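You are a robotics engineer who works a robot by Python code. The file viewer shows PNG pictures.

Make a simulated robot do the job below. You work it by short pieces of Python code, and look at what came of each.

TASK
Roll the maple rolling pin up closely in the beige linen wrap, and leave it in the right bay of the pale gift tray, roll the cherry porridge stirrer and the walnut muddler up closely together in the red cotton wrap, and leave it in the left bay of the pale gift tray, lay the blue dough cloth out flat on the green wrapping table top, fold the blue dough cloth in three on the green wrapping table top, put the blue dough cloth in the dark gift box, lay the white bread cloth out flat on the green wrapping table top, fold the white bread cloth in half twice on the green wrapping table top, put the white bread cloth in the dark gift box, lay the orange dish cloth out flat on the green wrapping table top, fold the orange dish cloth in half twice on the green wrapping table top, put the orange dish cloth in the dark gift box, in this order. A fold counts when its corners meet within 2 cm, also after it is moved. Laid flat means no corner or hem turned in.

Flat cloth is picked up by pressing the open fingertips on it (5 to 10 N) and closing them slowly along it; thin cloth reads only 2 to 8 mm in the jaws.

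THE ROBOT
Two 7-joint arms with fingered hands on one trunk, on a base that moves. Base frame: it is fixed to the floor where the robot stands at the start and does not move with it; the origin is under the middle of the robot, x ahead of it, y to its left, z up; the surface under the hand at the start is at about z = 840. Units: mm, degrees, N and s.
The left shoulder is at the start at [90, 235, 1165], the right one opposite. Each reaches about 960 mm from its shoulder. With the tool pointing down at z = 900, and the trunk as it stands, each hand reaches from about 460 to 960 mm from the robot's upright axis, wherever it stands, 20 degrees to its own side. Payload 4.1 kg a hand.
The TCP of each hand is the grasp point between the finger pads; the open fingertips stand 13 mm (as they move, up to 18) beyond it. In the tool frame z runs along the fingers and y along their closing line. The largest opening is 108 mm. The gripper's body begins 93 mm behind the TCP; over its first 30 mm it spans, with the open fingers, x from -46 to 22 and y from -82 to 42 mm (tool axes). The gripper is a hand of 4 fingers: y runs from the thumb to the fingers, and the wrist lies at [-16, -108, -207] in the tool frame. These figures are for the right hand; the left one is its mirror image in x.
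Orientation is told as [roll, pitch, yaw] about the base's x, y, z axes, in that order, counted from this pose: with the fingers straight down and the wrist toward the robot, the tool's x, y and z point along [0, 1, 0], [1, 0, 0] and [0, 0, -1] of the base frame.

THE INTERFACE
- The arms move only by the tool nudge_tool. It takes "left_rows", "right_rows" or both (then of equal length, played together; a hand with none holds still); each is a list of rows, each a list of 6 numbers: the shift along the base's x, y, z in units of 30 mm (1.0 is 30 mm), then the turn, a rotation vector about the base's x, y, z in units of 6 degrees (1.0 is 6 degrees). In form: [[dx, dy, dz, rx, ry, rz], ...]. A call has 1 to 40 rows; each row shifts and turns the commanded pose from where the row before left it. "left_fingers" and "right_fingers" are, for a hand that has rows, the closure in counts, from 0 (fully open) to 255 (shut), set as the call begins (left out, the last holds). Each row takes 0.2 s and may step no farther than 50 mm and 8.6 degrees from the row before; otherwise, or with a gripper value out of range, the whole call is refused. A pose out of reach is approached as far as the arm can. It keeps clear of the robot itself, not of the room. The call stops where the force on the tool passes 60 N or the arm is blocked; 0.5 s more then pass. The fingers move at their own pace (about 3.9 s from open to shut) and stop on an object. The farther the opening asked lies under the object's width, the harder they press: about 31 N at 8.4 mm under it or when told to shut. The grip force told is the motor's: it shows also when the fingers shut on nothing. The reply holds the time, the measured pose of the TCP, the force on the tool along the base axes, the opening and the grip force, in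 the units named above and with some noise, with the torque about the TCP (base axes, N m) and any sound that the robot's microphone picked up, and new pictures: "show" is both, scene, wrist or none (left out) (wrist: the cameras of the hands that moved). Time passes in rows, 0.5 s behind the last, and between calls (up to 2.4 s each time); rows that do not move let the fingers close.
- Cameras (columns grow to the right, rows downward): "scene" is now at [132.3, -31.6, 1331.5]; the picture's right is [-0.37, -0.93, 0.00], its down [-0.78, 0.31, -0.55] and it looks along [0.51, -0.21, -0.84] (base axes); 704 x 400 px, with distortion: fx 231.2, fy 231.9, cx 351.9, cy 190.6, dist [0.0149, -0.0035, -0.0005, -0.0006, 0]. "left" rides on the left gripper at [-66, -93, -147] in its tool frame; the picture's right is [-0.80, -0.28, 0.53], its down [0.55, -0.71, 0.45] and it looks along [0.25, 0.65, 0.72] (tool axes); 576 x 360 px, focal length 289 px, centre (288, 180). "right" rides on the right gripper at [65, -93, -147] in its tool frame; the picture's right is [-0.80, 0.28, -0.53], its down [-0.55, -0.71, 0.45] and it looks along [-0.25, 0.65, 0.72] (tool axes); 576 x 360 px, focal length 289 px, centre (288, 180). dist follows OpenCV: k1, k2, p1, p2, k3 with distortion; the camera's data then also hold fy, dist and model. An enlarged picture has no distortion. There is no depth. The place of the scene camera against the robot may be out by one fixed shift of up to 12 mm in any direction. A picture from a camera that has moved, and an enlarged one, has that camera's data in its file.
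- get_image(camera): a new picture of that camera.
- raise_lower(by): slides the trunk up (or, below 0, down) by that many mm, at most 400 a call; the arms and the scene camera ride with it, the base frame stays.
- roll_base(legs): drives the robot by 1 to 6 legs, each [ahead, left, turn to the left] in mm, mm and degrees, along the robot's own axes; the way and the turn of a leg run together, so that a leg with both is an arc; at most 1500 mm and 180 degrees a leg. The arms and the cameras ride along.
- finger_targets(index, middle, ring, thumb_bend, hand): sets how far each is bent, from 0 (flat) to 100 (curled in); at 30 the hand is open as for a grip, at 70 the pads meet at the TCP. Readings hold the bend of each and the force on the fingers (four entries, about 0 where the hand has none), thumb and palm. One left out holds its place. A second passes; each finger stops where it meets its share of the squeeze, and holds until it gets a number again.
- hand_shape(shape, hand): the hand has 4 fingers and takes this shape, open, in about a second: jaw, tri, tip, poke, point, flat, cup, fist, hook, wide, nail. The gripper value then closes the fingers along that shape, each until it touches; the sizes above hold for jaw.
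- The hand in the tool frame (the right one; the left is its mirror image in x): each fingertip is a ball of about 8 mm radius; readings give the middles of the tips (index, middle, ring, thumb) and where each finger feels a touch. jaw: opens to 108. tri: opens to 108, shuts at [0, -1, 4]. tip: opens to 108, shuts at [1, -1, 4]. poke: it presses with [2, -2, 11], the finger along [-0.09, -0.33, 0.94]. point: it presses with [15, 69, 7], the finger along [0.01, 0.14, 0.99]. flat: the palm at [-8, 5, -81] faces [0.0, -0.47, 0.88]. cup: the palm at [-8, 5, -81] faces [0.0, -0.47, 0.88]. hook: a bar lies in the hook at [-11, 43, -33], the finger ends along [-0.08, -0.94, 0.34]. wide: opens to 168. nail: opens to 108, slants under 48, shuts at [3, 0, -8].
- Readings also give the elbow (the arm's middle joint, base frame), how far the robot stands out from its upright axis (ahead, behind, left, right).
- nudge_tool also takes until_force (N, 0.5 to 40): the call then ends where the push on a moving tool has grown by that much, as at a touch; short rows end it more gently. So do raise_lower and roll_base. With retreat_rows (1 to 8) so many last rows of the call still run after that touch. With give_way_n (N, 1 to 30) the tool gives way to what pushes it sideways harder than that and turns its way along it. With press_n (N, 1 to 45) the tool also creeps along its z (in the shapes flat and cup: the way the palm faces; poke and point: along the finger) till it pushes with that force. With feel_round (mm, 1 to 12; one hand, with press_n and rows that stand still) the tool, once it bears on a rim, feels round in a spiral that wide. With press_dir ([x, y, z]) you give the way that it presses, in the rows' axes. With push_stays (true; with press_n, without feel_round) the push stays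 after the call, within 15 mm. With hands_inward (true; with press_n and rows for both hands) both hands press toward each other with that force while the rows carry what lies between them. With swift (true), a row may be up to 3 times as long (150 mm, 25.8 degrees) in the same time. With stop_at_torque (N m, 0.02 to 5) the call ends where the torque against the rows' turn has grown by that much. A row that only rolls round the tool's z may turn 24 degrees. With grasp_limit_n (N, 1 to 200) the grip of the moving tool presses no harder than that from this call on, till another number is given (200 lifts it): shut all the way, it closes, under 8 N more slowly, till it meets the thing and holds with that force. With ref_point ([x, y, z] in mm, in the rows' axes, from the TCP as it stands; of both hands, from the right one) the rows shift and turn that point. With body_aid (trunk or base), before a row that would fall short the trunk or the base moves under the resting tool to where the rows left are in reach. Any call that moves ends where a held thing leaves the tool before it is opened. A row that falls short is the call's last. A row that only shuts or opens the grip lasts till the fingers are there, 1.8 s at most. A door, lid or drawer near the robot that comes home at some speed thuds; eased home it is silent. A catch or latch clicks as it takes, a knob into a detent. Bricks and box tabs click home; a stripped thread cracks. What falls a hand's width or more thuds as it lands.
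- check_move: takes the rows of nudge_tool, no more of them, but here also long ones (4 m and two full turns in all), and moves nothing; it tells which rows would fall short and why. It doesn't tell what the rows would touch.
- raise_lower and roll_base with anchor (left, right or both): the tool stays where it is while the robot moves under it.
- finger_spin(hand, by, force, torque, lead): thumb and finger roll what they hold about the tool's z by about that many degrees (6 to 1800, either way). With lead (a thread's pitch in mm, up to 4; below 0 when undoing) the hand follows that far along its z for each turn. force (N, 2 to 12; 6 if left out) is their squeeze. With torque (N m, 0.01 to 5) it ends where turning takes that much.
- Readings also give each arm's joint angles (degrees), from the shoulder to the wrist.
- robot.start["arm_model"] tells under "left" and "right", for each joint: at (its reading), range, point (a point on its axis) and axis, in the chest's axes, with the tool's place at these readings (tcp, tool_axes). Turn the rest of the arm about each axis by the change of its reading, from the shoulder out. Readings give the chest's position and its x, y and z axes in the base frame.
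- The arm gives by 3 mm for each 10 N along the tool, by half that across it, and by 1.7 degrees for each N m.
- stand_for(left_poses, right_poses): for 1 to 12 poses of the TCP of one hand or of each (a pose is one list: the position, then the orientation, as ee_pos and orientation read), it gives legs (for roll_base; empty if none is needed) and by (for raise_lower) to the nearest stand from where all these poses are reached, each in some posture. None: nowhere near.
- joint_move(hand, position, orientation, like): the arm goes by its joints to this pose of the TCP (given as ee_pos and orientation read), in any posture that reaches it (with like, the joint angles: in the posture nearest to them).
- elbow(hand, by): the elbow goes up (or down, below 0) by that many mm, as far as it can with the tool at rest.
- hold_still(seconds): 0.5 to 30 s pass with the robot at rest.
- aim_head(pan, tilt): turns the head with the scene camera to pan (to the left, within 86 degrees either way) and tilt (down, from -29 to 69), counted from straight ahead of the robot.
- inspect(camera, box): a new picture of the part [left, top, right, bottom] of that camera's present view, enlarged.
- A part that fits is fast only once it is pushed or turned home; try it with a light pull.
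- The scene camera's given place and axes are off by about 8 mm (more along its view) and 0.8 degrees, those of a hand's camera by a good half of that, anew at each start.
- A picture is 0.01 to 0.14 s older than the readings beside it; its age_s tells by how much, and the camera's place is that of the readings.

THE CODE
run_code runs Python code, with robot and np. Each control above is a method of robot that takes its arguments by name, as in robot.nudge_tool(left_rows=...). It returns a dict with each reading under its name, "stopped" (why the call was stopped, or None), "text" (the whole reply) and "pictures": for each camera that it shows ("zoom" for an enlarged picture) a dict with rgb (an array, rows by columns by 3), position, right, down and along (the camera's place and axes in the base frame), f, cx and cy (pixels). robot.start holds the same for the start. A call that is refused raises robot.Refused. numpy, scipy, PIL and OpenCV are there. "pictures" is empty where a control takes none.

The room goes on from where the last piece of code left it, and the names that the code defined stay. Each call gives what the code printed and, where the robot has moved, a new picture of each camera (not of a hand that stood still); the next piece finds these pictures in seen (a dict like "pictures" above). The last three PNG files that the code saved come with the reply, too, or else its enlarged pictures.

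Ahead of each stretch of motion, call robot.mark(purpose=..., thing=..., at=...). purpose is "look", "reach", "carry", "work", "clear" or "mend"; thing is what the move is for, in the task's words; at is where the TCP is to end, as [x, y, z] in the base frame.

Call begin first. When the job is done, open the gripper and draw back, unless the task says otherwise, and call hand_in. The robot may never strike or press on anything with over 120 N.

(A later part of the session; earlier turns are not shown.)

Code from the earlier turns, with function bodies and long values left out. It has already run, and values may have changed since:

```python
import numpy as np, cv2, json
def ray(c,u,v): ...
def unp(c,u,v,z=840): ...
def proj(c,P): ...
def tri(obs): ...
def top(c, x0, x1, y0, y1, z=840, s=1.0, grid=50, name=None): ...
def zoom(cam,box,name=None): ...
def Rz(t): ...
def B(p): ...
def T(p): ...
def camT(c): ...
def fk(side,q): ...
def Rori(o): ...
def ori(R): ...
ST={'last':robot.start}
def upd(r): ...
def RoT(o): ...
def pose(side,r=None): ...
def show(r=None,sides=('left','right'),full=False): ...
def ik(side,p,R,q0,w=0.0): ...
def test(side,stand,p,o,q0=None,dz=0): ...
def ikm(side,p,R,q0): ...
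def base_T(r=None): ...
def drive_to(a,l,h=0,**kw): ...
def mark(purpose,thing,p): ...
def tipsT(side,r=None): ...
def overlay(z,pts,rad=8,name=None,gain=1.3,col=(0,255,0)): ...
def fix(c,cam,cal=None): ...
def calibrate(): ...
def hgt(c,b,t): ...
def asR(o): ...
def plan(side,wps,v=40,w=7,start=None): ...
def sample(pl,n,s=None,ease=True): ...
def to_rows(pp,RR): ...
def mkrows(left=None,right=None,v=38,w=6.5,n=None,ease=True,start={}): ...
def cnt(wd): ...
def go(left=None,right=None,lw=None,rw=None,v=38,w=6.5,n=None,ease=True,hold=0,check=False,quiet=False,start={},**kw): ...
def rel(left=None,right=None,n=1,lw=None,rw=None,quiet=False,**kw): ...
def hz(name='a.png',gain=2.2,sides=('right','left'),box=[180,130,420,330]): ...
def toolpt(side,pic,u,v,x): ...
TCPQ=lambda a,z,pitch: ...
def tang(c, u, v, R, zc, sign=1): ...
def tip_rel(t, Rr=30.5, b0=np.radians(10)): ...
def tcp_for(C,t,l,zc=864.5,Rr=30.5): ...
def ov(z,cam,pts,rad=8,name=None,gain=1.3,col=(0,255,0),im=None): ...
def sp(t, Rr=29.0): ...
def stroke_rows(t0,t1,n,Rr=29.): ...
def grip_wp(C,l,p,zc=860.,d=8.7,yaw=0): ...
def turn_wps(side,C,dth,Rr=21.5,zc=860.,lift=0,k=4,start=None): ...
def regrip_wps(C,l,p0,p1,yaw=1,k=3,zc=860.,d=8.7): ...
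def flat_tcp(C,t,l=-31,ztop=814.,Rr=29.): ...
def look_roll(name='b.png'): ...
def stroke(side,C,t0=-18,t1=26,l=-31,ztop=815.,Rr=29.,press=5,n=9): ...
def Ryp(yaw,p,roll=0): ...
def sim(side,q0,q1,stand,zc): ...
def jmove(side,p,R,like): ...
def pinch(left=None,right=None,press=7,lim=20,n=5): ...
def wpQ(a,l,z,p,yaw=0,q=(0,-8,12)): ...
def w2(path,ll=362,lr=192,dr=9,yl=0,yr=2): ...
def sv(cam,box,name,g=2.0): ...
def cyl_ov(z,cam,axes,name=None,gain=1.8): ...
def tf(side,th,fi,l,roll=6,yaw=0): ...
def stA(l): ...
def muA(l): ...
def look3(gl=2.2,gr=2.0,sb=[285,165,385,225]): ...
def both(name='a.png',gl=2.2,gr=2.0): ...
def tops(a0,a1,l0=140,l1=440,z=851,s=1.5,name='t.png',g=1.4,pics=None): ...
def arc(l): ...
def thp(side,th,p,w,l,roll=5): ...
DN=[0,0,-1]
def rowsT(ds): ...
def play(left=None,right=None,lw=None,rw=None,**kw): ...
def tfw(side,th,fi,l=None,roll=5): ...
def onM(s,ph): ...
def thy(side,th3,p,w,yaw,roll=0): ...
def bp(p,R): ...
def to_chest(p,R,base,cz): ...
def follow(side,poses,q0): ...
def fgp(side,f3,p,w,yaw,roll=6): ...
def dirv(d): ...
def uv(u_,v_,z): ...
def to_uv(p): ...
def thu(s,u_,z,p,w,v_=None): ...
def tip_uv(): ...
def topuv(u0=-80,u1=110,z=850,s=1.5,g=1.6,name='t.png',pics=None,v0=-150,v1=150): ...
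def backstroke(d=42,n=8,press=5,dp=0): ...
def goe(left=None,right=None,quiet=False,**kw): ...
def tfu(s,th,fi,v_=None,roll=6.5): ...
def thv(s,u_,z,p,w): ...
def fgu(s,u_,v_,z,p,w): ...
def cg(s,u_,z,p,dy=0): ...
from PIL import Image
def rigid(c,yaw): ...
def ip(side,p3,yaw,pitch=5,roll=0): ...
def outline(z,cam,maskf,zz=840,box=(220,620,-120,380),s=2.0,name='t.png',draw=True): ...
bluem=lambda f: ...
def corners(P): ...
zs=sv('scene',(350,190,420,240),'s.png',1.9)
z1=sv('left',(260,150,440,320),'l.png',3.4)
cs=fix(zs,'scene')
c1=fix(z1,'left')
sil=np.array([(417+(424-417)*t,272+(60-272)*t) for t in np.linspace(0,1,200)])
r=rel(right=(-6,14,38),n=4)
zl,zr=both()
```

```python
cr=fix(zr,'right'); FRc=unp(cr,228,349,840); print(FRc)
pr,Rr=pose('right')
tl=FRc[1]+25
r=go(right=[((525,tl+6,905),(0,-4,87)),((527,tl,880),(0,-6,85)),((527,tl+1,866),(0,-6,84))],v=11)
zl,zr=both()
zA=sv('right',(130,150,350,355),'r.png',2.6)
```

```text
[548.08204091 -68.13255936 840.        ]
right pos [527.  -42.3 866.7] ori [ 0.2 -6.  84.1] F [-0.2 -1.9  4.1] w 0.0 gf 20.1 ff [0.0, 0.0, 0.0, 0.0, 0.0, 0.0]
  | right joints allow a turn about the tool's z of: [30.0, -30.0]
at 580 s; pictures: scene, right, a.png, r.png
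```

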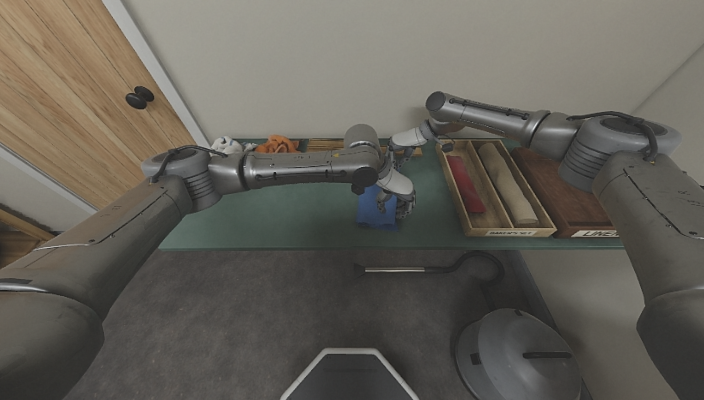

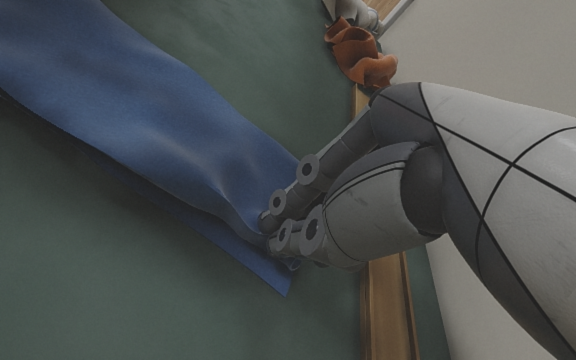

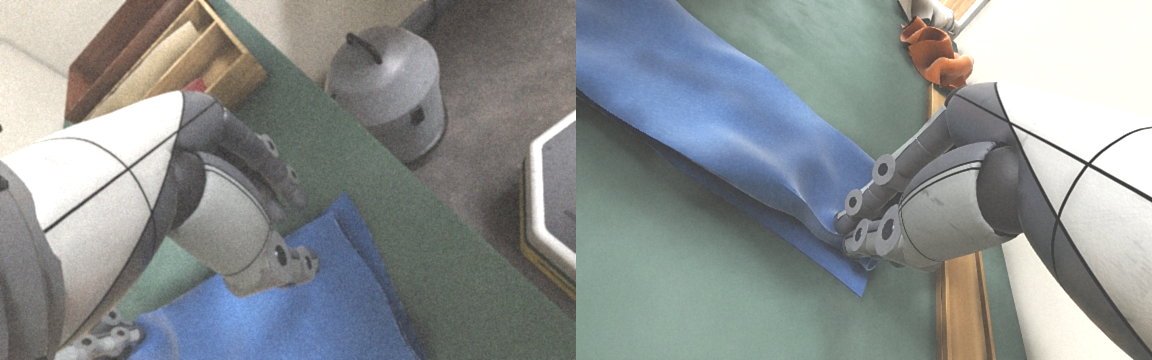

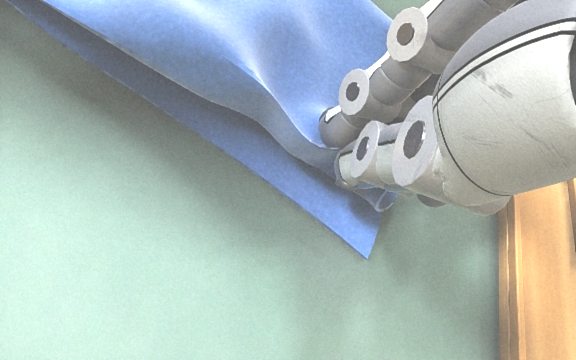

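```python
zA=sv('right',(235,215,331,300),'r.png',2.8)
cr=fix(zr,'right'); print(unp(cr,287,296,840),unp(cr,150,195,840),unp(cr,0,97,840))
z1=sv('left',(110,270,250,360),'l.png',3.4)
zs=sv('scene',(335,140,435,240),'s.png',1.8)
```

```text
[549.38509619 -68.08675122 840.        ] [447.7246235  -43.78146111 840.        ] [360.51287186 -28.92851391 840.        ]
at 580 s; pictures: r.png, l.png, s.png
```

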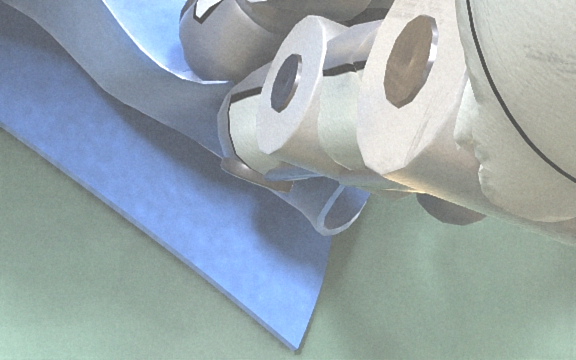

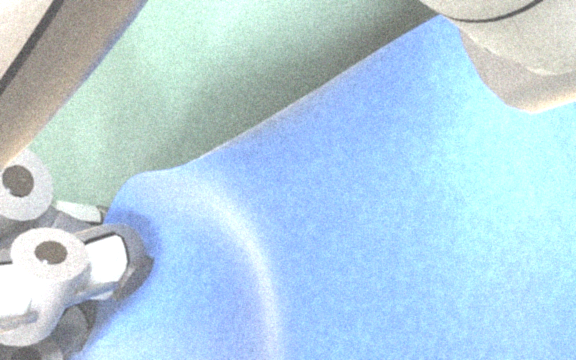

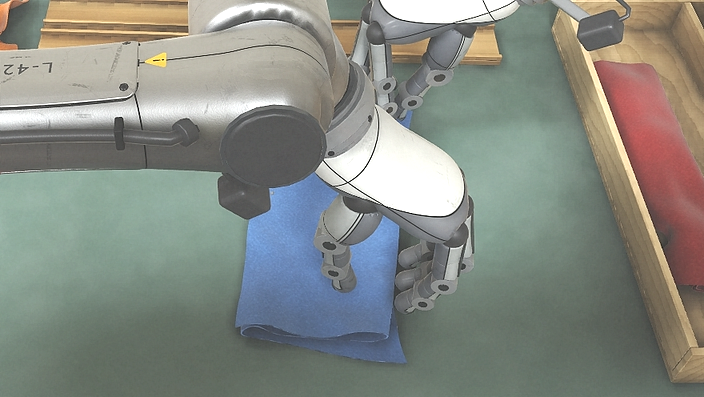

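```python
mark('clear','blue dough cloth',(500,-130,960))
r=rel(right=(0,-3,6),n=7,rw=44,quiet=True)
L=[((328,0,920),(0,2,-92)),((330,190,950),(0,0,-55))]
R_=[((527,-48,910),(0,-4,84)),((500,-150,960),(0,0,65))]
r=goe(left=L,right=R_)
zl,zr=both()
zs=sv('scene',(315,155,435,240),'s.png',1.8)
zA=sv('right',(170,70,300,205),'r.png',2.3)
tops(260,600,-90,130,z=845,s=1.9,g=1.3)
```

```text
left pos [330.1 189.7 949.8] ori [ -0.4  -0.3 -54.9] F [-1.2  0.3  1.1] w 27.6 gf 0.1 ff [0.0, 0.0, 0.0, 0.0, 0.1, 0.0]
right pos [ 500.1 -150.4  959.7] ori [ 0.   0.  64.8] F [-0.3 -0.6  0.2] w 43.9 gf 0.2 ff [0.0, 0.0, 0.0, 0.1, 0.0, 0.0]
  | left joints allow a turn about the tool's z of: [210.0, -70.0]
  | right joints allow a turn about the tool's z of: [10.0, -140.0]
at 586 s; pictures: scene, right, left, s.png, r.png, t.png
```

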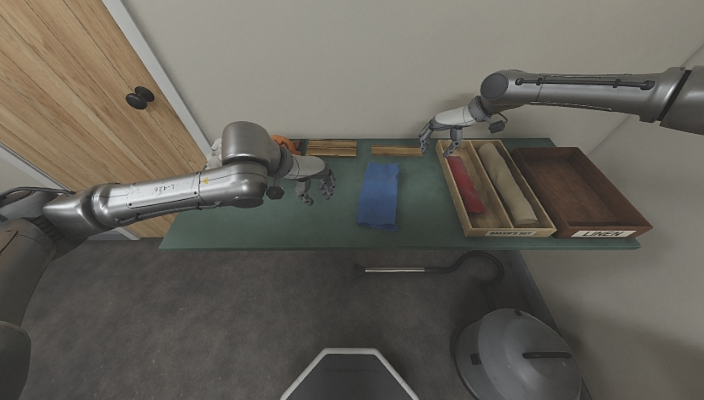

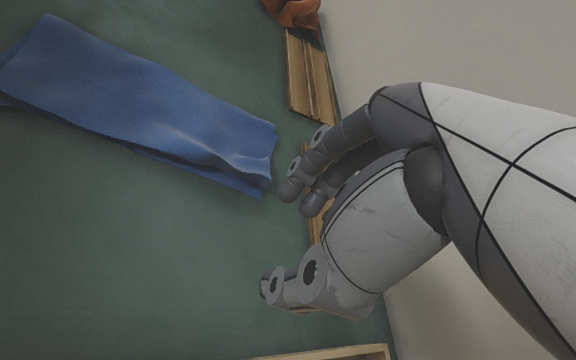

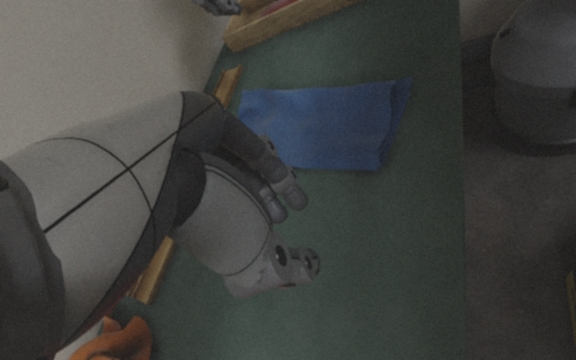

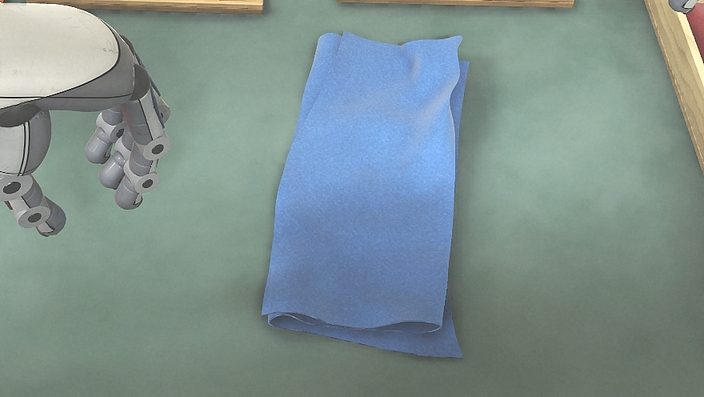

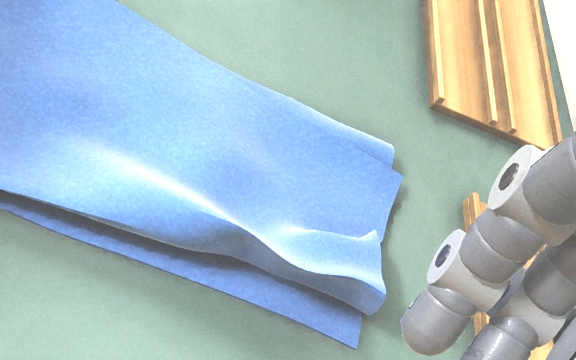

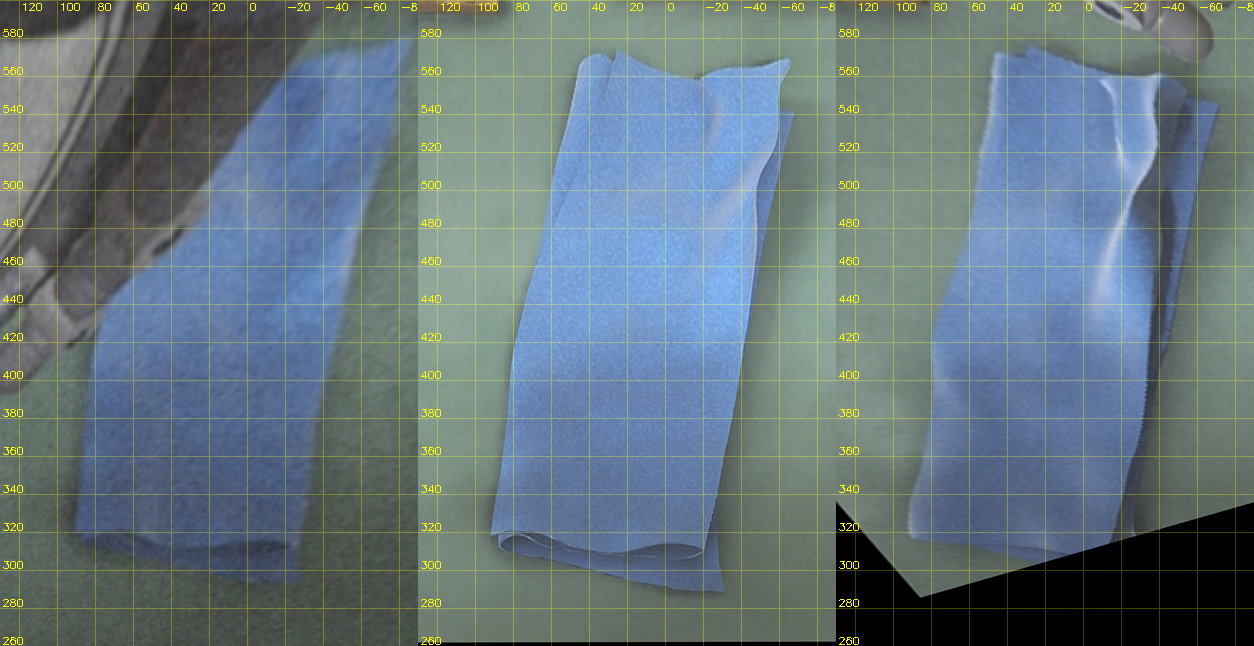

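```python
mark('work','blue dough cloth',(548,-42,845))
r=upd(robot.hand_shape(shape='point',hand='left')); r=upd(robot.hand_shape(shape='point',hand='right'))
L=[ip('left',(345,0,900),-45,-8),ip('left',(345,-9,870),-45,-8),ip('left',(345,-9,852),-45,-8)]
R_=[ip('right',(545,-55,905),70,-8),ip('right',(546,-43,876),70,-8),ip('right',(546,-42,850),70,-8)]
r=goe(left=L,right=R_,v=[30,22,10])
r=rel(right=(0,0,0),n=4,press_n=8,press_dir=DN,push_stays=True)
print(tipsT('left')[0],tipsT('right')[0]); show()
zl,zr=both()
zs=sv('scene',(335,150,435,240),'s.png',1.8)
```

```text
left pos [307.4  49.1 842.2] ori [  0.3  -7.8 -45.3] F [-1.2 -0.3  2.1] w 0.0 gf 0.0 ff [0.0, 0.0, 0.0, 0.1, 0.1, 0.0]
right pos [ 536.8 -110.3  840.6] ori [ 0.1 -8.1 70.3] F [-0.3 -0.2  1.4] w 103.7 gf 0.1 ff [0.0, 0.0, 0.1, 0.1, 0.0, 0.0]
  | left joints allow a turn about the tool's z of: [270.0, -80.0]
  | right joints allow a turn about the tool's z of: [20.0, -40.0]
right pos [ 536.8 -110.2  837.7] ori [ 0.1 -8.8 70.3] F [-1.3 -0.2  6. ] w 0.0 gf 0.1 ff [0.0, 0.1, 0.1, 0.0, 0.0, 0.1]
  | right joints allow a turn about the tool's z of: [20.0, -30.0]
[343.67035621  -8.67584956 851.8808383 ] [545.76489928 -40.93903294 849.71113535]
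left pos [307.1  49.2 842.4] ori [  0.3  -7.8 -45.3] F [-1.1 -0.4  2. ] w 0.0 gf 0.0 ff [0.0, 0.1, 0.0, 0.1, 0.0, 0.0]
right pos [ 536.8 -110.2  837.7] ori [ 0.1 -8.8 70.3] F [-1.3 -0.2  6. ] w 0.0 gf 0.1 ff [0.0, 0.1, 0.1, 0.0, 0.0, 0.1]
  | right joints allow a turn about the tool's z of: [20.0, -30.0]
at 593 s; pictures: scene, right, left, a.png, s.png
```

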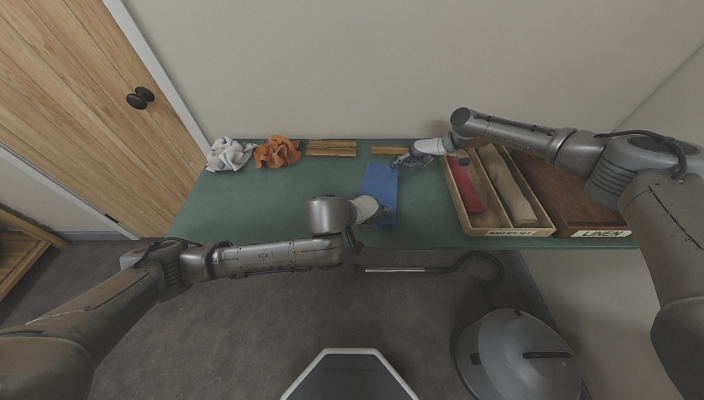

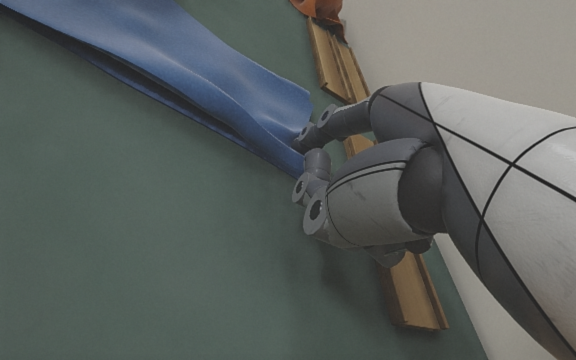

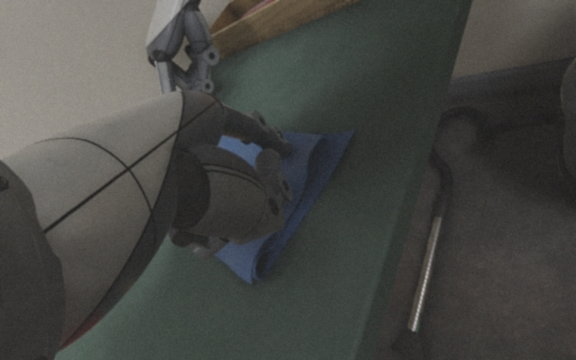

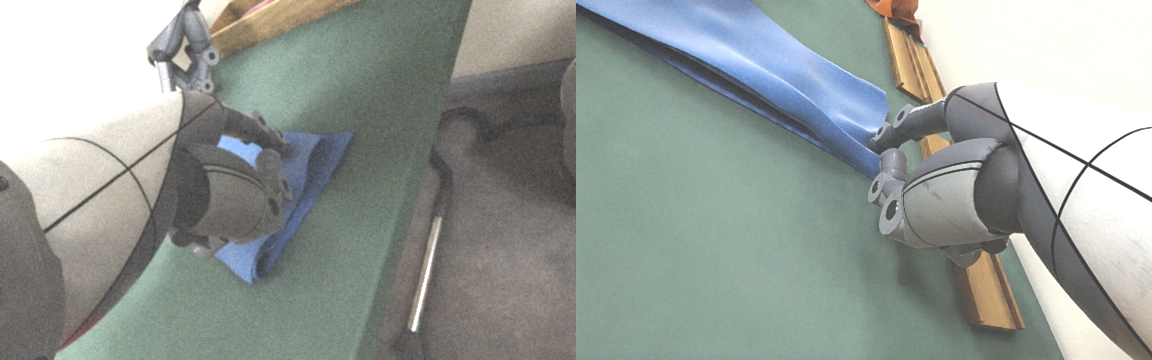

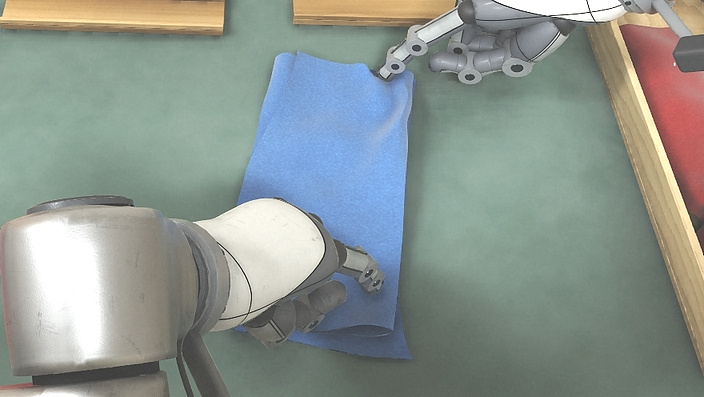

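```python
r=rel(left=(0,0,-1),n=3,press_n=4,press_dir=DN,quiet=True); show()
r=rel(left=(-30,2,0),n=6,press_n=4,press_dir=DN,quiet=True); show()
print(tipsT('left')[0],tipsT('right')[0])
zl,zr=both()
zs=sv('scene',(335,150,435,240),'s.png',1.8)
```

```text
left pos [307.2  49.1 840.9] ori [  0.2  -8.  -45.3] F [-2.1  0.3  4.2] w 0.0 gf 0.0 ff [0.0, 0.0, 0.0, 0.0, 0.0, 0.0]
right pos [ 537.1 -109.6  837.1] ori [ 0.1 -9.1 70.3] F [ 0.6 -1.4  8. ] w 0.0 gf 0.0 ff [0.1, 0.0, 0.0, 0.1, 0.0, 0.0]
  | left joints allow a turn about the tool's z of: [270.0, -80.0]
left pos [276.7  50.7 840.1] ori [  0.2  -8.1 -45.1] F [ 1.5 -0.7  4.5] w 103.7 gf 0.1 ff [0.0, 0.0, 0.1, 0.1, 0.0, 0.0]
right pos [ 536.9 -109.1  837.9] ori [ 0.2 -9.2 70.2] F [0.3 0.4 8.9] w 0.0 gf 0.1 ff [0.0, 0.0, 0.0, 0.0, 0.0, 0.0]
  | left joints allow a turn about the tool's z of: [290.0, -80.0]
[314.986994    -7.99117258 850.91814655] [545.36761217 -40.43433645 848.37903995]
at 596 s; pictures: scene, left, a.png, s.png
```

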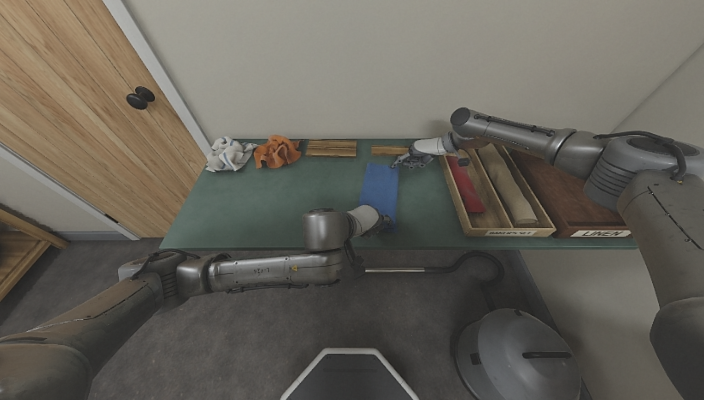

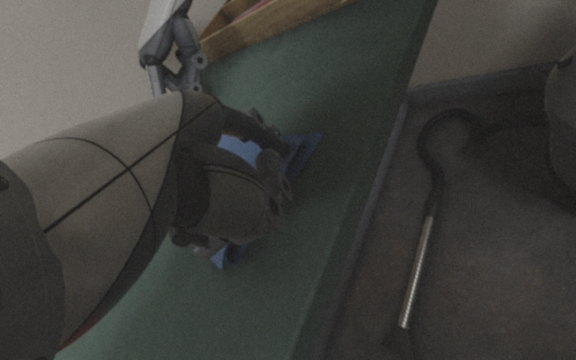

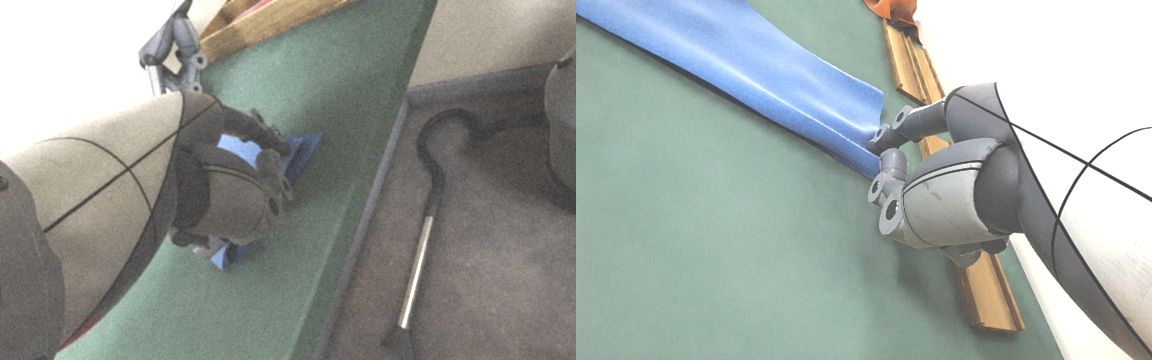

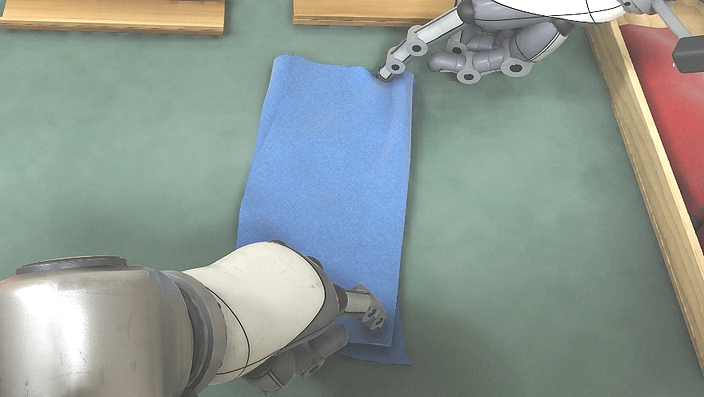

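```python
mark('clear','blue dough cloth',(330,200,930))
L=[ip('left',(316,-4,885),-45,-6),ip('left',(370,150,940),-45,0)]
R_=[ip('right',(545,-43,885),70,-6),ip('right',(520,-95,930),68,-2)]
r=goe(left=L,right=R_)
zl,zr=both()
zs=sv('scene',(325,155,435,240),'s.png',1.8)
zA=sv('right',(170,50,320,205),'r.png',2.3)
tops(260,600,-90,130,z=845,s=1.9,g=1.3)
```

```text
left pos [332.6 209.5 938.1] ori [  0.    0.1 -45. ] F [-1.3  0.6  1.5] w 103.7 gf 0.0 ff [0.1, 0.0, 0.1, 0.1, 0.0, 0.0]
right pos [ 508.4 -164.8  922.9] ori [-0.2 -1.1 68.1] F [-0.5  0.6  0.1] w 0.0 gf 0.1 ff [0.1, 0.1, 0.1, 0.1, 0.0, 0.0]
  | left joints allow a turn about the tool's z of: [220.0, -60.0]
  | right joints allow a turn about the tool's z of: [20.0, -80.0]
at 598 s; pictures: scene, right, left, s.png, r.png, t.png
```

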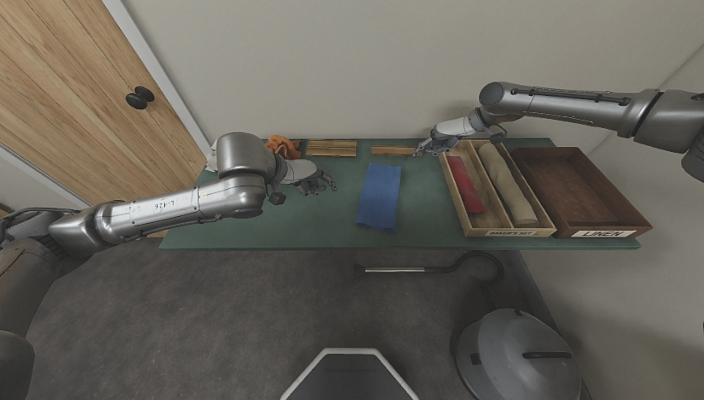

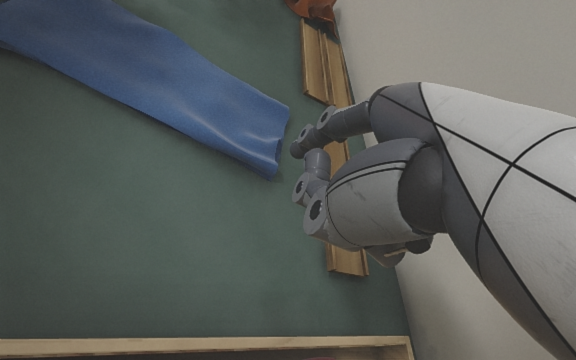

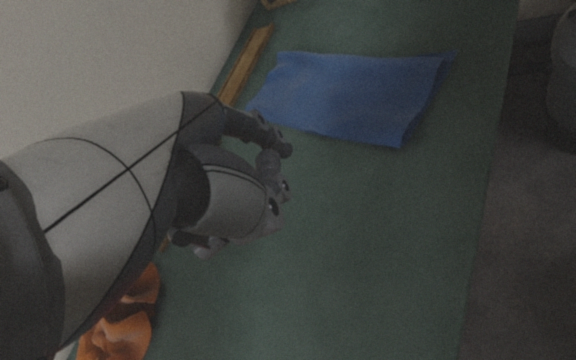

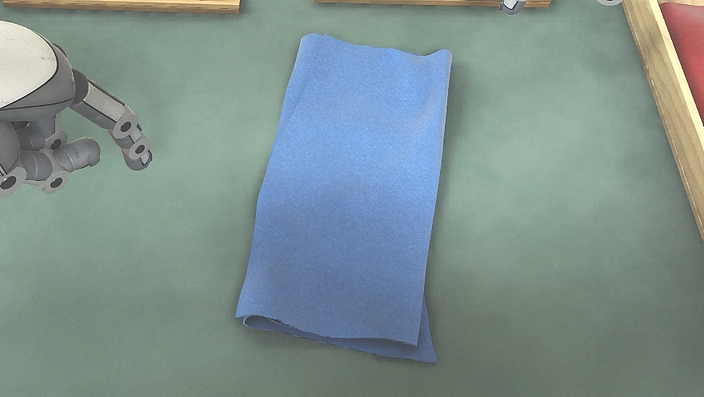

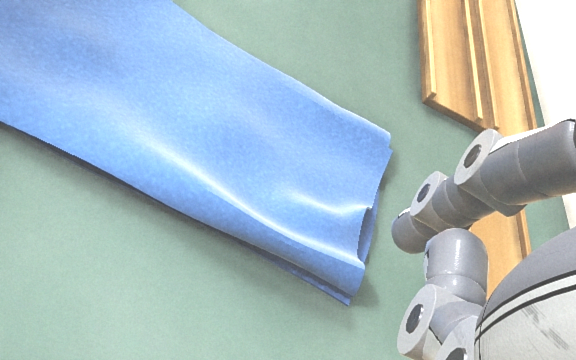

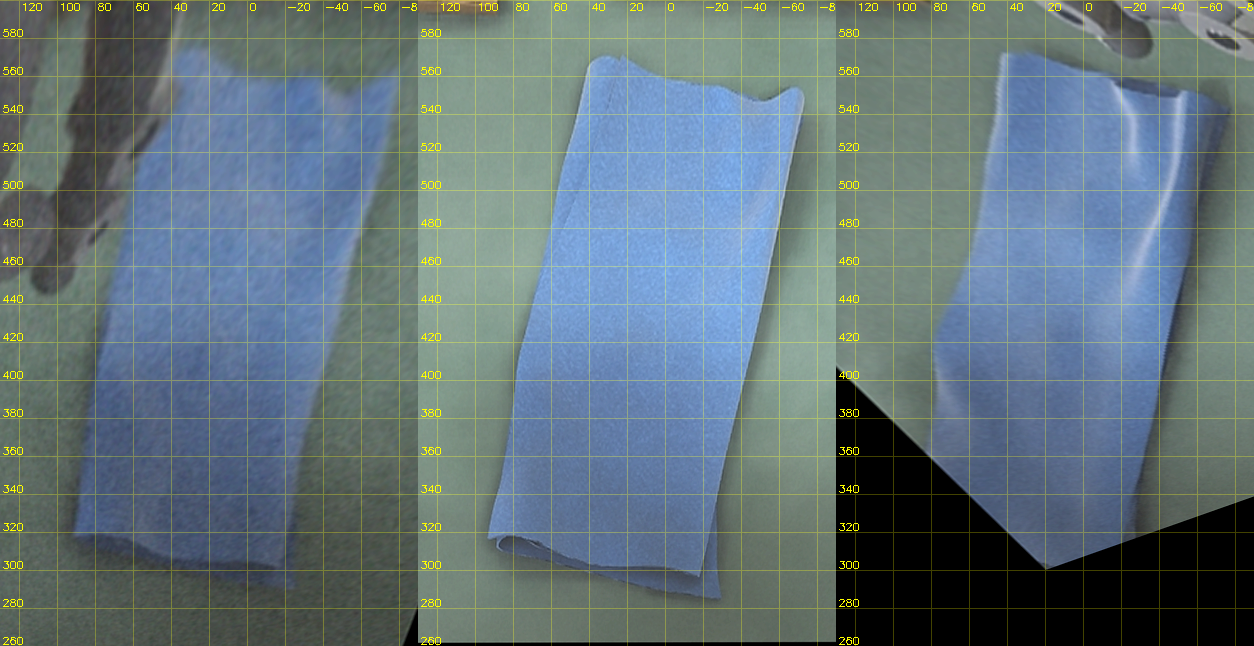

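```python
zC=sv('scene',(352,212,402,240),'s.png',1.9)
zD=sv('left',(380,40,470,155),'l.png',3.4)
zB=sv('scene',(364,152,408,177),'b.png',1.9)
```

```text
at 598 s; pictures: s.png, l.png, b.png
```

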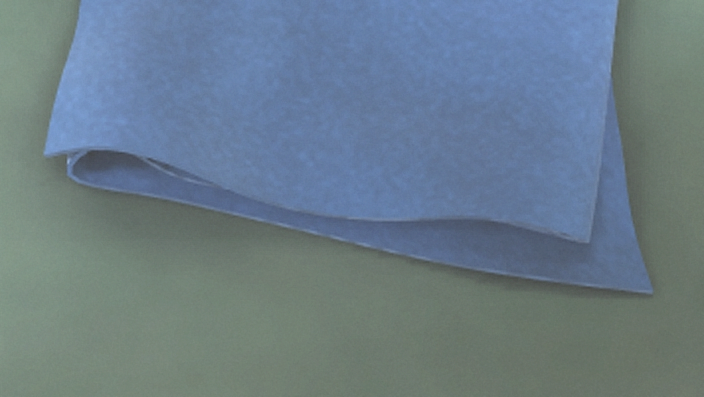

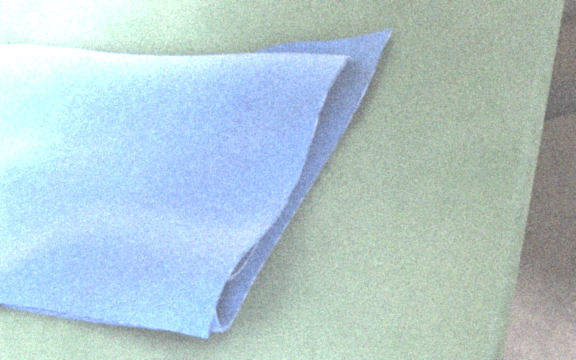

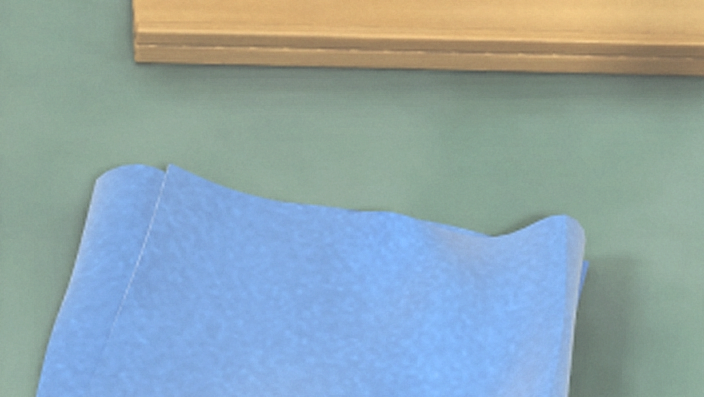

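```python
cC=fix(zC,'scene'); cD=fix(zD,'left'); cB=fix(zB,'scene'); cA=fix(zA,'right')
X={}
for k,(a,b) in {'topN':((45,155),(207,337)),'loopN':((68,172),(222,331)),'creaseN':((589,242),(348,57)),'NR':((653,292),(391,30))}.items():
    X[k],e=tri([(cC,*a),(cD,*b)]); print(k,X[k].round(1),e)
for k,(a,b) in {'topF':((168,164),(392,149)),'loopF':((97,180),(389,135)),'FR':((588,262),(350,304)),'ridgeF':((570,215),(363,264))}.items():
    X[k],e=tri([(cB,*a),(cA,*b)]); print(k,X[k].round(1),e)
print(np.linalg.norm(X['creaseN']-X['NR']),np.linalg.norm(X['topN']-X['loopN']),np.linalg.norm(X['topF']-X['loopF']),np.linalg.norm(X['loopN']-X['NR']),np.linalg.norm(X['loopF']-X['FR']))
```

```text
topN [316.3  92.6 847. ] [array([ 1.3, -4.3]), array([2.7, 1.7])]
loopN [314.3  87.8 843.1] [array([ 0.9, -3. ]), array([1.9, 1.2])]
creaseN [300.9 -20.  839.4] [array([ 1.4, -6.3]), array([3.8, 1.8])]
NR [291.  -32.5 836.2] [array([ 1.5, -6.3]), array([3.7, 1.8])]
topF [568.3  23.4 849.1] [array([-1., -7.]), array([-3. ,  0.9])]
loopF [570.5  39.9 842.8] [array([ -1.5, -10.5]), array([-4.4,  1.4])]
FR [545.4 -74.5 840. ] [array([-2.2, -7.8]), array([-4. ,  1.5])]
ridgeF [540.5 -66.4 860.1] [array([-1.7, -7.3]), array([-3.8,  1.3])]
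16.26043966730466 6.497519668804405 17.77998068007278 122.77881574262129 117.15309372225855
at 598 s; pictures: none, as the robot has not moved
```

```python
mark('work','blue dough cloth',(545,100,842))
L=[ip('left',(520,40,905),-60,-6),ip('left',(549,-4,875),-66,-8),ip('left',(549,-4,853),-66,-8)]
R_=[ip('right',(528,-66,900),72,-6),ip('right',(531,-60,878),74,-8),ip('right',(531,-60,851),74,-8)]
r=go(left=L,right=R_,check=True)
r=goe(left=L,right=R_,v=[32,22,10])
r=rel(right=(0,0,-1),n=4,press_n=8,press_dir=DN,push_stays=True,quiet=True)
r=rel(left=(0,0,-2),n=3,press_n=4,press_dir=DN,quiet=True); show()
r=rel(left=(5,27,0),n=5,press_n=4,press_dir=DN,quiet=True); show()
print(tipsT('left')[0],tipsT('right')[0])
L=[ip('left',(553,28,890),-62,-6),ip('left',(420,110,915),-48,-4)]
R_=[ip('right',(530,-62,890),72,-6),ip('right',(430,-75,915),50,-4)]
r=goe(left=L,right=R_)
zl,zr=both()
zB=sv('scene',(364,152,408,177),'b.png',1.9)
zs=sv('scene',(325,155,435,240),'s.png',1.8)
```

```text
check 10 every row is in reach
left fingertips at the last pose, as now bent (base frame): [[513.0, -193.0, 852.0], [534.0, -108.0, 902.0], [549.0, -103.0, 909.0], [515.0, -156.0, 877.0]]
right fingertips at the last pose, as now bent (base frame): [[477.0, -241.0, 850.0], [448.0, -323.0, 900.0], [459.0, -335.0, 907.0], [458.0, -273.0, 874.0]]
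left pos [535.2  63.3 843.1] ori [  0.1  -7.8 -66. ] F [-1.4  0.   0.9] w 103.7 gf 0.1 ff [0.0, 0.0, 0.0, 0.0, 0.1, 0.1]
right pos [ 525.6 -129.8  841.4] ori [-0.1 -7.9 73.7] F [ 0.3 -0.9  1.3] w 0.0 gf 0.1 ff [0.0, 0.1, 0.0, 0.0, 0.0, 0.0]
  | left joints allow a turn about the tool's z of: [40.0, -140.0]
  | right joints allow a turn about the tool's z of: [30.0, -40.0]
left pos [535.4  63.8 840.6] ori [  0.   -8.1 -66. ] F [-2.4 -0.7  3.1] w 0.0 gf 0.0 ff [0.0, 0.1, 0.0, 0.0, 0.0, 0.0]
right pos [ 526.  -128.7  838.6] ori [ 0.  -8.7 73.6] F [ 0.1 -0.2  6.3] w 103.7 gf 0.1 ff [0.0, 0.0, 0.0, 0.0, 0.1, 0.0]
  | left joints allow a turn about the tool's z of: [40.0, -140.0]
left pos [540.   89.2 839.9] ori [  0.   -8.2 -66. ] F [-1.8 -2.3  4. ] w 0.0 gf 0.1 ff [0.0, 0.1, 0.1, 0.1, 0.1, 0.0]
right pos [ 526.3 -129.1  838.9] ori [ 0.  -8.8 73.5] F [ 0.7 -0.9  8.1] w 0.0 gf 0.1 ff [0.0, 0.0, 0.0, 0.0, 0.0, 0.0]
  | left joints allow a turn about the tool's z of: [40.0, -150.0]
[553.88294551  20.44195178 849.67094459] [530.9527992  -60.4560005  848.79362409]
left pos [385.2 171.5 908.5] ori [ -0.1  -3.6 -47.8] F [-0.4 -0.9  0.4] w 0.0 gf 0.1 ff [0.0, 0.0, 0.1, 0.1, 0.0, 0.0]
right pos [ 396.6 -137.5  906.8] ori [ 0.1 -2.8 50.4] F [ 0.2 -0.7 -0.7] w 103.7 gf 0.1 ff [0.1, 0.0, 0.0, 0.0, 0.0, 0.1]
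  | left joints allow a turn about the tool's z of: [210.0, -80.0]
  | right joints allow a turn about the tool's z of: [140.0, 0.0]
at 608 s; pictures: scene, right, left, a.png, b.png, s.png
```

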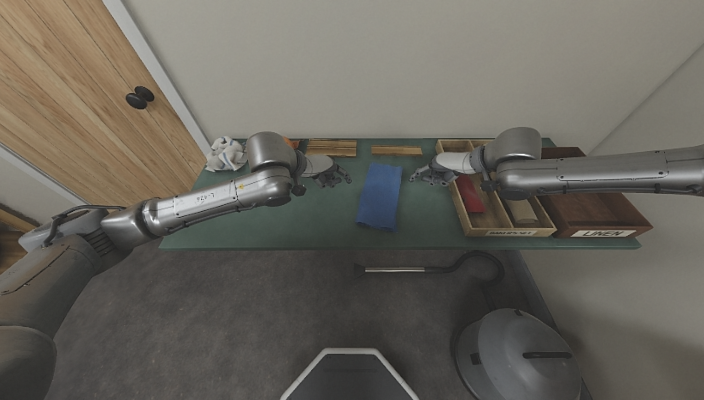

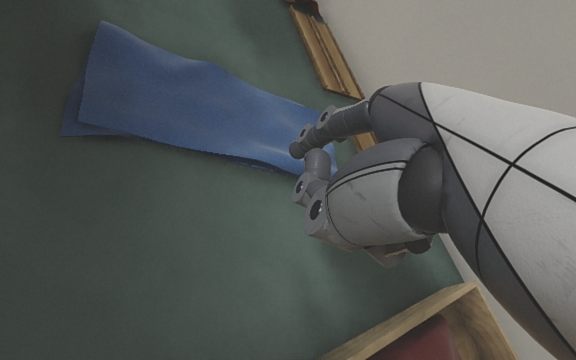

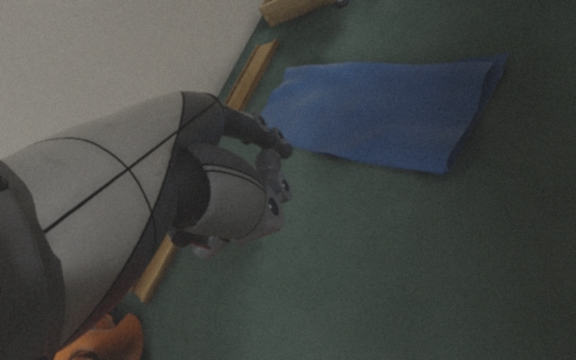

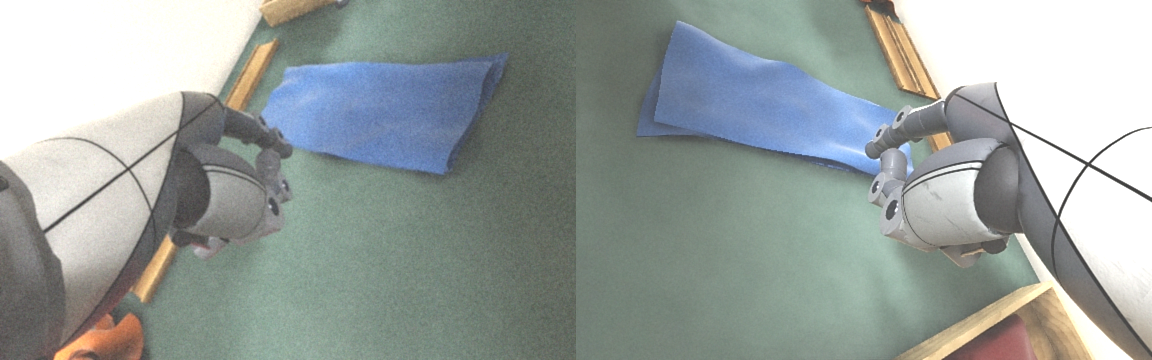

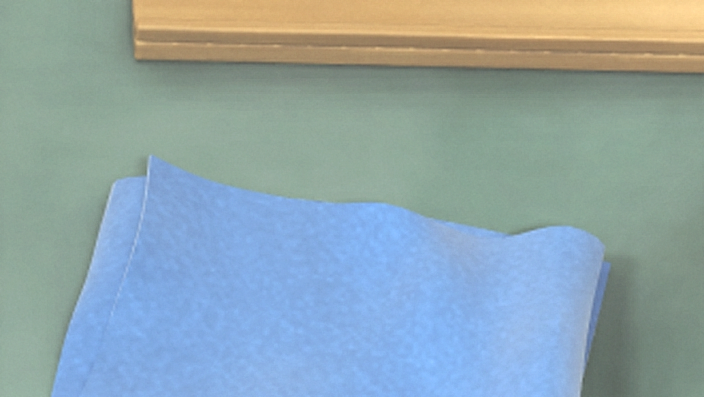

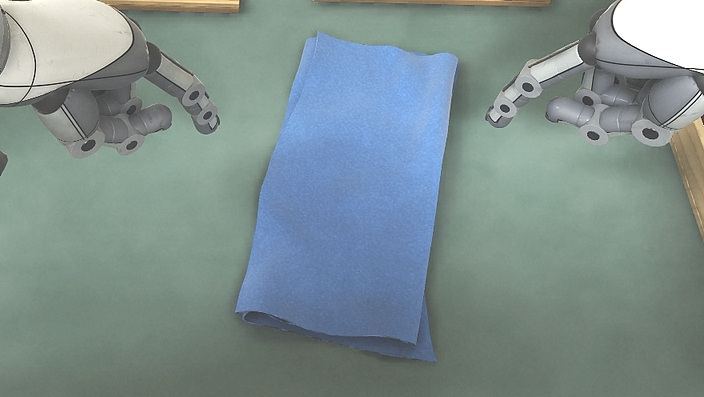

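```python
show(full=True)
qs=[ST['last']['right_joint angles'],[30,60,-60,120,0,-60,60],[0,30,-30,120,0,-20,30],[20,40,-60,130,60,-40,0],[-20,40,-40,120,0,30,40]]
for base in [(-195,108,0),(-250,108,0),(-300,60,0),(-250,-50,0)]:
  for lpk in (-110,0):
    for pit in (-40,-55):
        best=None
        for q0 in qs:
            q,e,m=ikm('right',*to_chest((222,lpk,845),Ryp(0,pit),base,1243),q0)
            if e<1 and (best is None or m>best[1]): best=(q.round(),round(m))
        print(base,lpk,pit,best)
for base in [(-195,108,0),(-195,0,0),(-195,-50,0),(-180,50,-30)]:
    for p in ((545,-600,1085),(342,-600,866)):
        q,e,m=ikm('right',*to_chest(p,Ryp(0,0),base,1243),[60,40,-70,70,40,-60,40]); print(base,p,q.round(),round(e,1),round(m))
for lpk in (-110,):
    for pit in (-40,-55):
        print(robot.stand_for(right_poses=[bp((222,lpk,845),Ryp(0,pit)),bp((170,lpk,865),Ryp(0,pit))])['text'])
zs0=robot.get_image(camera='scene')['pictures']['scene']; cs=fix(zs0,'scene')
print('vac',[unp(cs,u,v,z).round() for u,v,z in ((453,360,100),(470,385,30),(515,345,380),(356,268,20),(430,270,20),(490,258,20))])
```

```text
left pos [385.2 171.5 908.5] ori [ -0.1  -3.6 -47.8] F [-0.4 -0.9  0.4] w 0.0 gf 0.1 ff [0.0, 0.0, 0.1, 0.1, 0.0, 0.0]
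   q [42.5, 44.9, -56.4, 121.1, 41.1, -61.8, 30.5] elbow [ 140.  564. 1059.] tips [[419.9, 111.6, 912.0], [385.8, 188.2, 969.2], [395.4, 200.6, 975.8], [399.2, 140.7, 940.2]]
right pos [ 396.6 -137.5  906.8] ori [ 0.1 -2.8 50.4] F [ 0.2 -0.7 -0.7] w 103.7 gf 0.1 ff [0.1, 0.0, 0.0, 0.0, 0.0, 0.1]
   q [71.2, 74.9, -99.3, 118.4, 56.2, -19.6, 27.7] elbow [ 110. -446. 1273.] tips [[427.9, -76.0, 909.9], [398.1, -153.3, 967.4], [409.2, -165.8, 974.6], [409.4, -105.3, 937.4]]
  | left joints allow a turn about the tool's z of: [210.0, -80.0]
  | right joints allow a turn about the tool's z of: [140.0, 0.0]
(-195, 108, 0) -110 -40 (array([-27.,  31., -34., 124., -66., -35.,  82.]), 20)
(-195, 108, 0) -110 -55 (array([-17.,  44., -47., 114., -93., -53., 118.]), 30)
(-195, 108, 0) 0 -40 (array([-18.,  23., -50., 120., -70., -50.,  77.]), 24)
(-195, 108, 0) 0 -55 (array([ -24.,   19.,  -40.,  111., -106.,  -38.,  108.]), 33)
(-250, 108, 0) -110 -40 (array([-12.,  40., -43., 120., -59., -47.,  87.]), 24)
(-250, 108, 0) -110 -55 (array([-17.,  35., -35., 110., -94., -40., 116.]), 34)
(-250, 108, 0) 0 -40 (array([-11.,  20., -47., 117., -63., -50.,  73.]), 27)
(-250, 108, 0) 0 -55 (array([-17.,  18., -38., 107., -99., -37., 104.]), 37)
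(-300, 60, 0) -110 -40 (array([ -6.,  29., -43., 115., -55., -48.,  77.]), 29)
(-300, 60, 0) -110 -55 (array([-13.,  21., -30., 105., -95., -31., 108.]), 39)
(-300, 60, 0) 0 -40 (array([  1.,  18., -53., 109., -59., -59.,  75.]), 35)
(-300, 60, 0) 0 -55 (array([  2.,  21., -55., 100., -83., -56.,  99.]), 44)
(-250, -50, 0) -110 -40 (array([ -8.,  17., -53., 114., -66., -56.,  73.]), 30)
(-250, -50, 0) -110 -55 (array([ -3.,  23., -58., 104., -87., -59.,  99.]), 40)
(-250, -50, 0) 0 -40 (array([  3.,   7., -65., 103., -67., -69.,  77.]), 30)
(-250, -50, 0) 0 -55 (array([  3.,  10., -66.,  94., -87., -67.,  95.]), 33)
(-195, 108, 0) (545, -600, 1085) [ 73.  62. -48.  22.  90. -64. -29.] 2.1 20
(-195, 108, 0) (342, -600, 866) [ 12.  87. -36.  82.  94. -29.  -5.] 0.0 60
(-195, 0, 0) (545, -600, 1085) [ 54.  70. -35.  69.  75. -66.   6.] 0.0 49
(-195, 0, 0) (342, -600, 866) [ 14.  91. -49. 102.  56. -22.  40.] 0.0 42
(-195, -50, 0) (545, -600, 1085) [ 53.  72. -38.  78.  72. -65.  16.] 0.0 50
(-195, -50, 0) (342, -600, 866) [ 13.  90. -48. 108.  43. -27.  53.] 0.0 36
(-180, 50, -30) (545, -600, 1085) [ 88.  24. -63.  21.  90. -52. -18.] 31.6 19
(-180, 50, -30) (342, -600, 866) [ 50.  49. -53.  76.  68. -48.   3.] 0.0 67
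legs: []
by: 0.0
legs: []
by: 0.0
vac [array([  33., -370.,  100.]), array([ -55., -448.,   30.]), array([  65., -517.,  380.]), array([492.,  74.,  20.]), array([ 481., -381.,   20.]), array([ 559., -777.,   20.])]
at 608 s; pictures: scene
```

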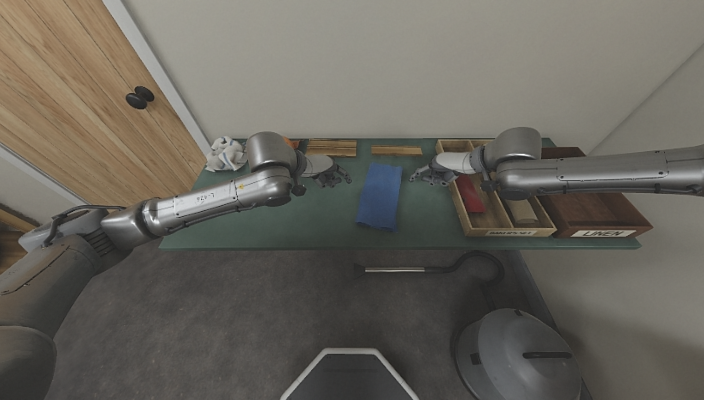

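```python
for lpk,yaw in ((45,-10),(0,0),(0,10),(-40,0),(-80,0)):
    for pit in (-40,-50):
        print(lpk,yaw,pit,robot.stand_for(right_poses=[bp((222,lpk,845),Ryp(yaw,pit)),bp((175,lpk,860),Ryp(yaw,pit))])['text'].replace('\n',' '))
for lpk in (-20,-60,-100):
    R_=[ip('right',(350,-8,880),35,-8),ip('right',(255,lpk-35,880),35,-8),((185,lpk,900),(0,-30,10)),((175,lpk,862),(0,-45,0)),((222,lpk,846),(0,-45,0)),((260,lpk,1000),(0,-20,0)),((300,lpk,1130),(0,0,0))]
    print(lpk); go(right=R_,check=True)
```

```text
45 -10 -40 legs: [] by: 0.0
45 -10 -50 legs: [] by: 0.0
0 0 -40 legs: [] by: 0.0
0 0 -50 legs: [] by: 0.0
0 10 -40 legs: [] by: 0.0
0 10 -50 legs: [] by: 0.0
-40 0 -40 legs: [] by: 0.0
-40 0 -50 legs: [] by: 0.0
-80 0 -40 legs: [] by: 0.0
-80 0 -50 legs: [] by: 0.0
-20
check 25 right hand would fall short: row 20, 21, 22, 23, 24, 25 (row 20: the arm would meet the robot's body; short by 6.0 mm and 1.0 degrees; another posture of the arm reaches the last pose; with body_aid the robot looks for a place from which the rows are in reach)
right fingertips at the last pose, as now bent (base frame): [[343.0, -132.0, 1130.0], [264.0, -130.0, 1191.0], [257.0, -144.0, 1198.0], [311.0, -124.0, 1159.0]]
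-60
check 26 right hand would fall short: row 21, 22, 23, 24, 25, 26 (row 21: joint 4 at its end (1 is at the shoulder); short by 43.0 mm and 6.0 degrees; another posture of the arm reaches the last pose; with body_aid the robot looks for a place from which the rows are in reach)
right fingertips at the last pose, as now bent (base frame): [[329.0, -169.0, 1129.0], [250.0, -167.0, 1190.0], [242.0, -181.0, 1197.0], [297.0, -161.0, 1158.0]]
-100
check 28 right hand would fall short: row 22, 23, 24, 25, 26, 27, 28 (row 22: joint 4 at its end (1 is at the shoulder); short by 15.0 mm and 2.0 degrees; another posture of the arm reaches the last pose; with body_aid the robot looks for a place from which the rows are in reach)
right fingertips at the last pose, as now bent (base frame): [[316.0, -207.0, 1129.0], [236.0, -205.0, 1190.0], [229.0, -219.0, 1197.0], [283.0, -199.0, 1158.0]]
at 608 s; pictures: scene
```

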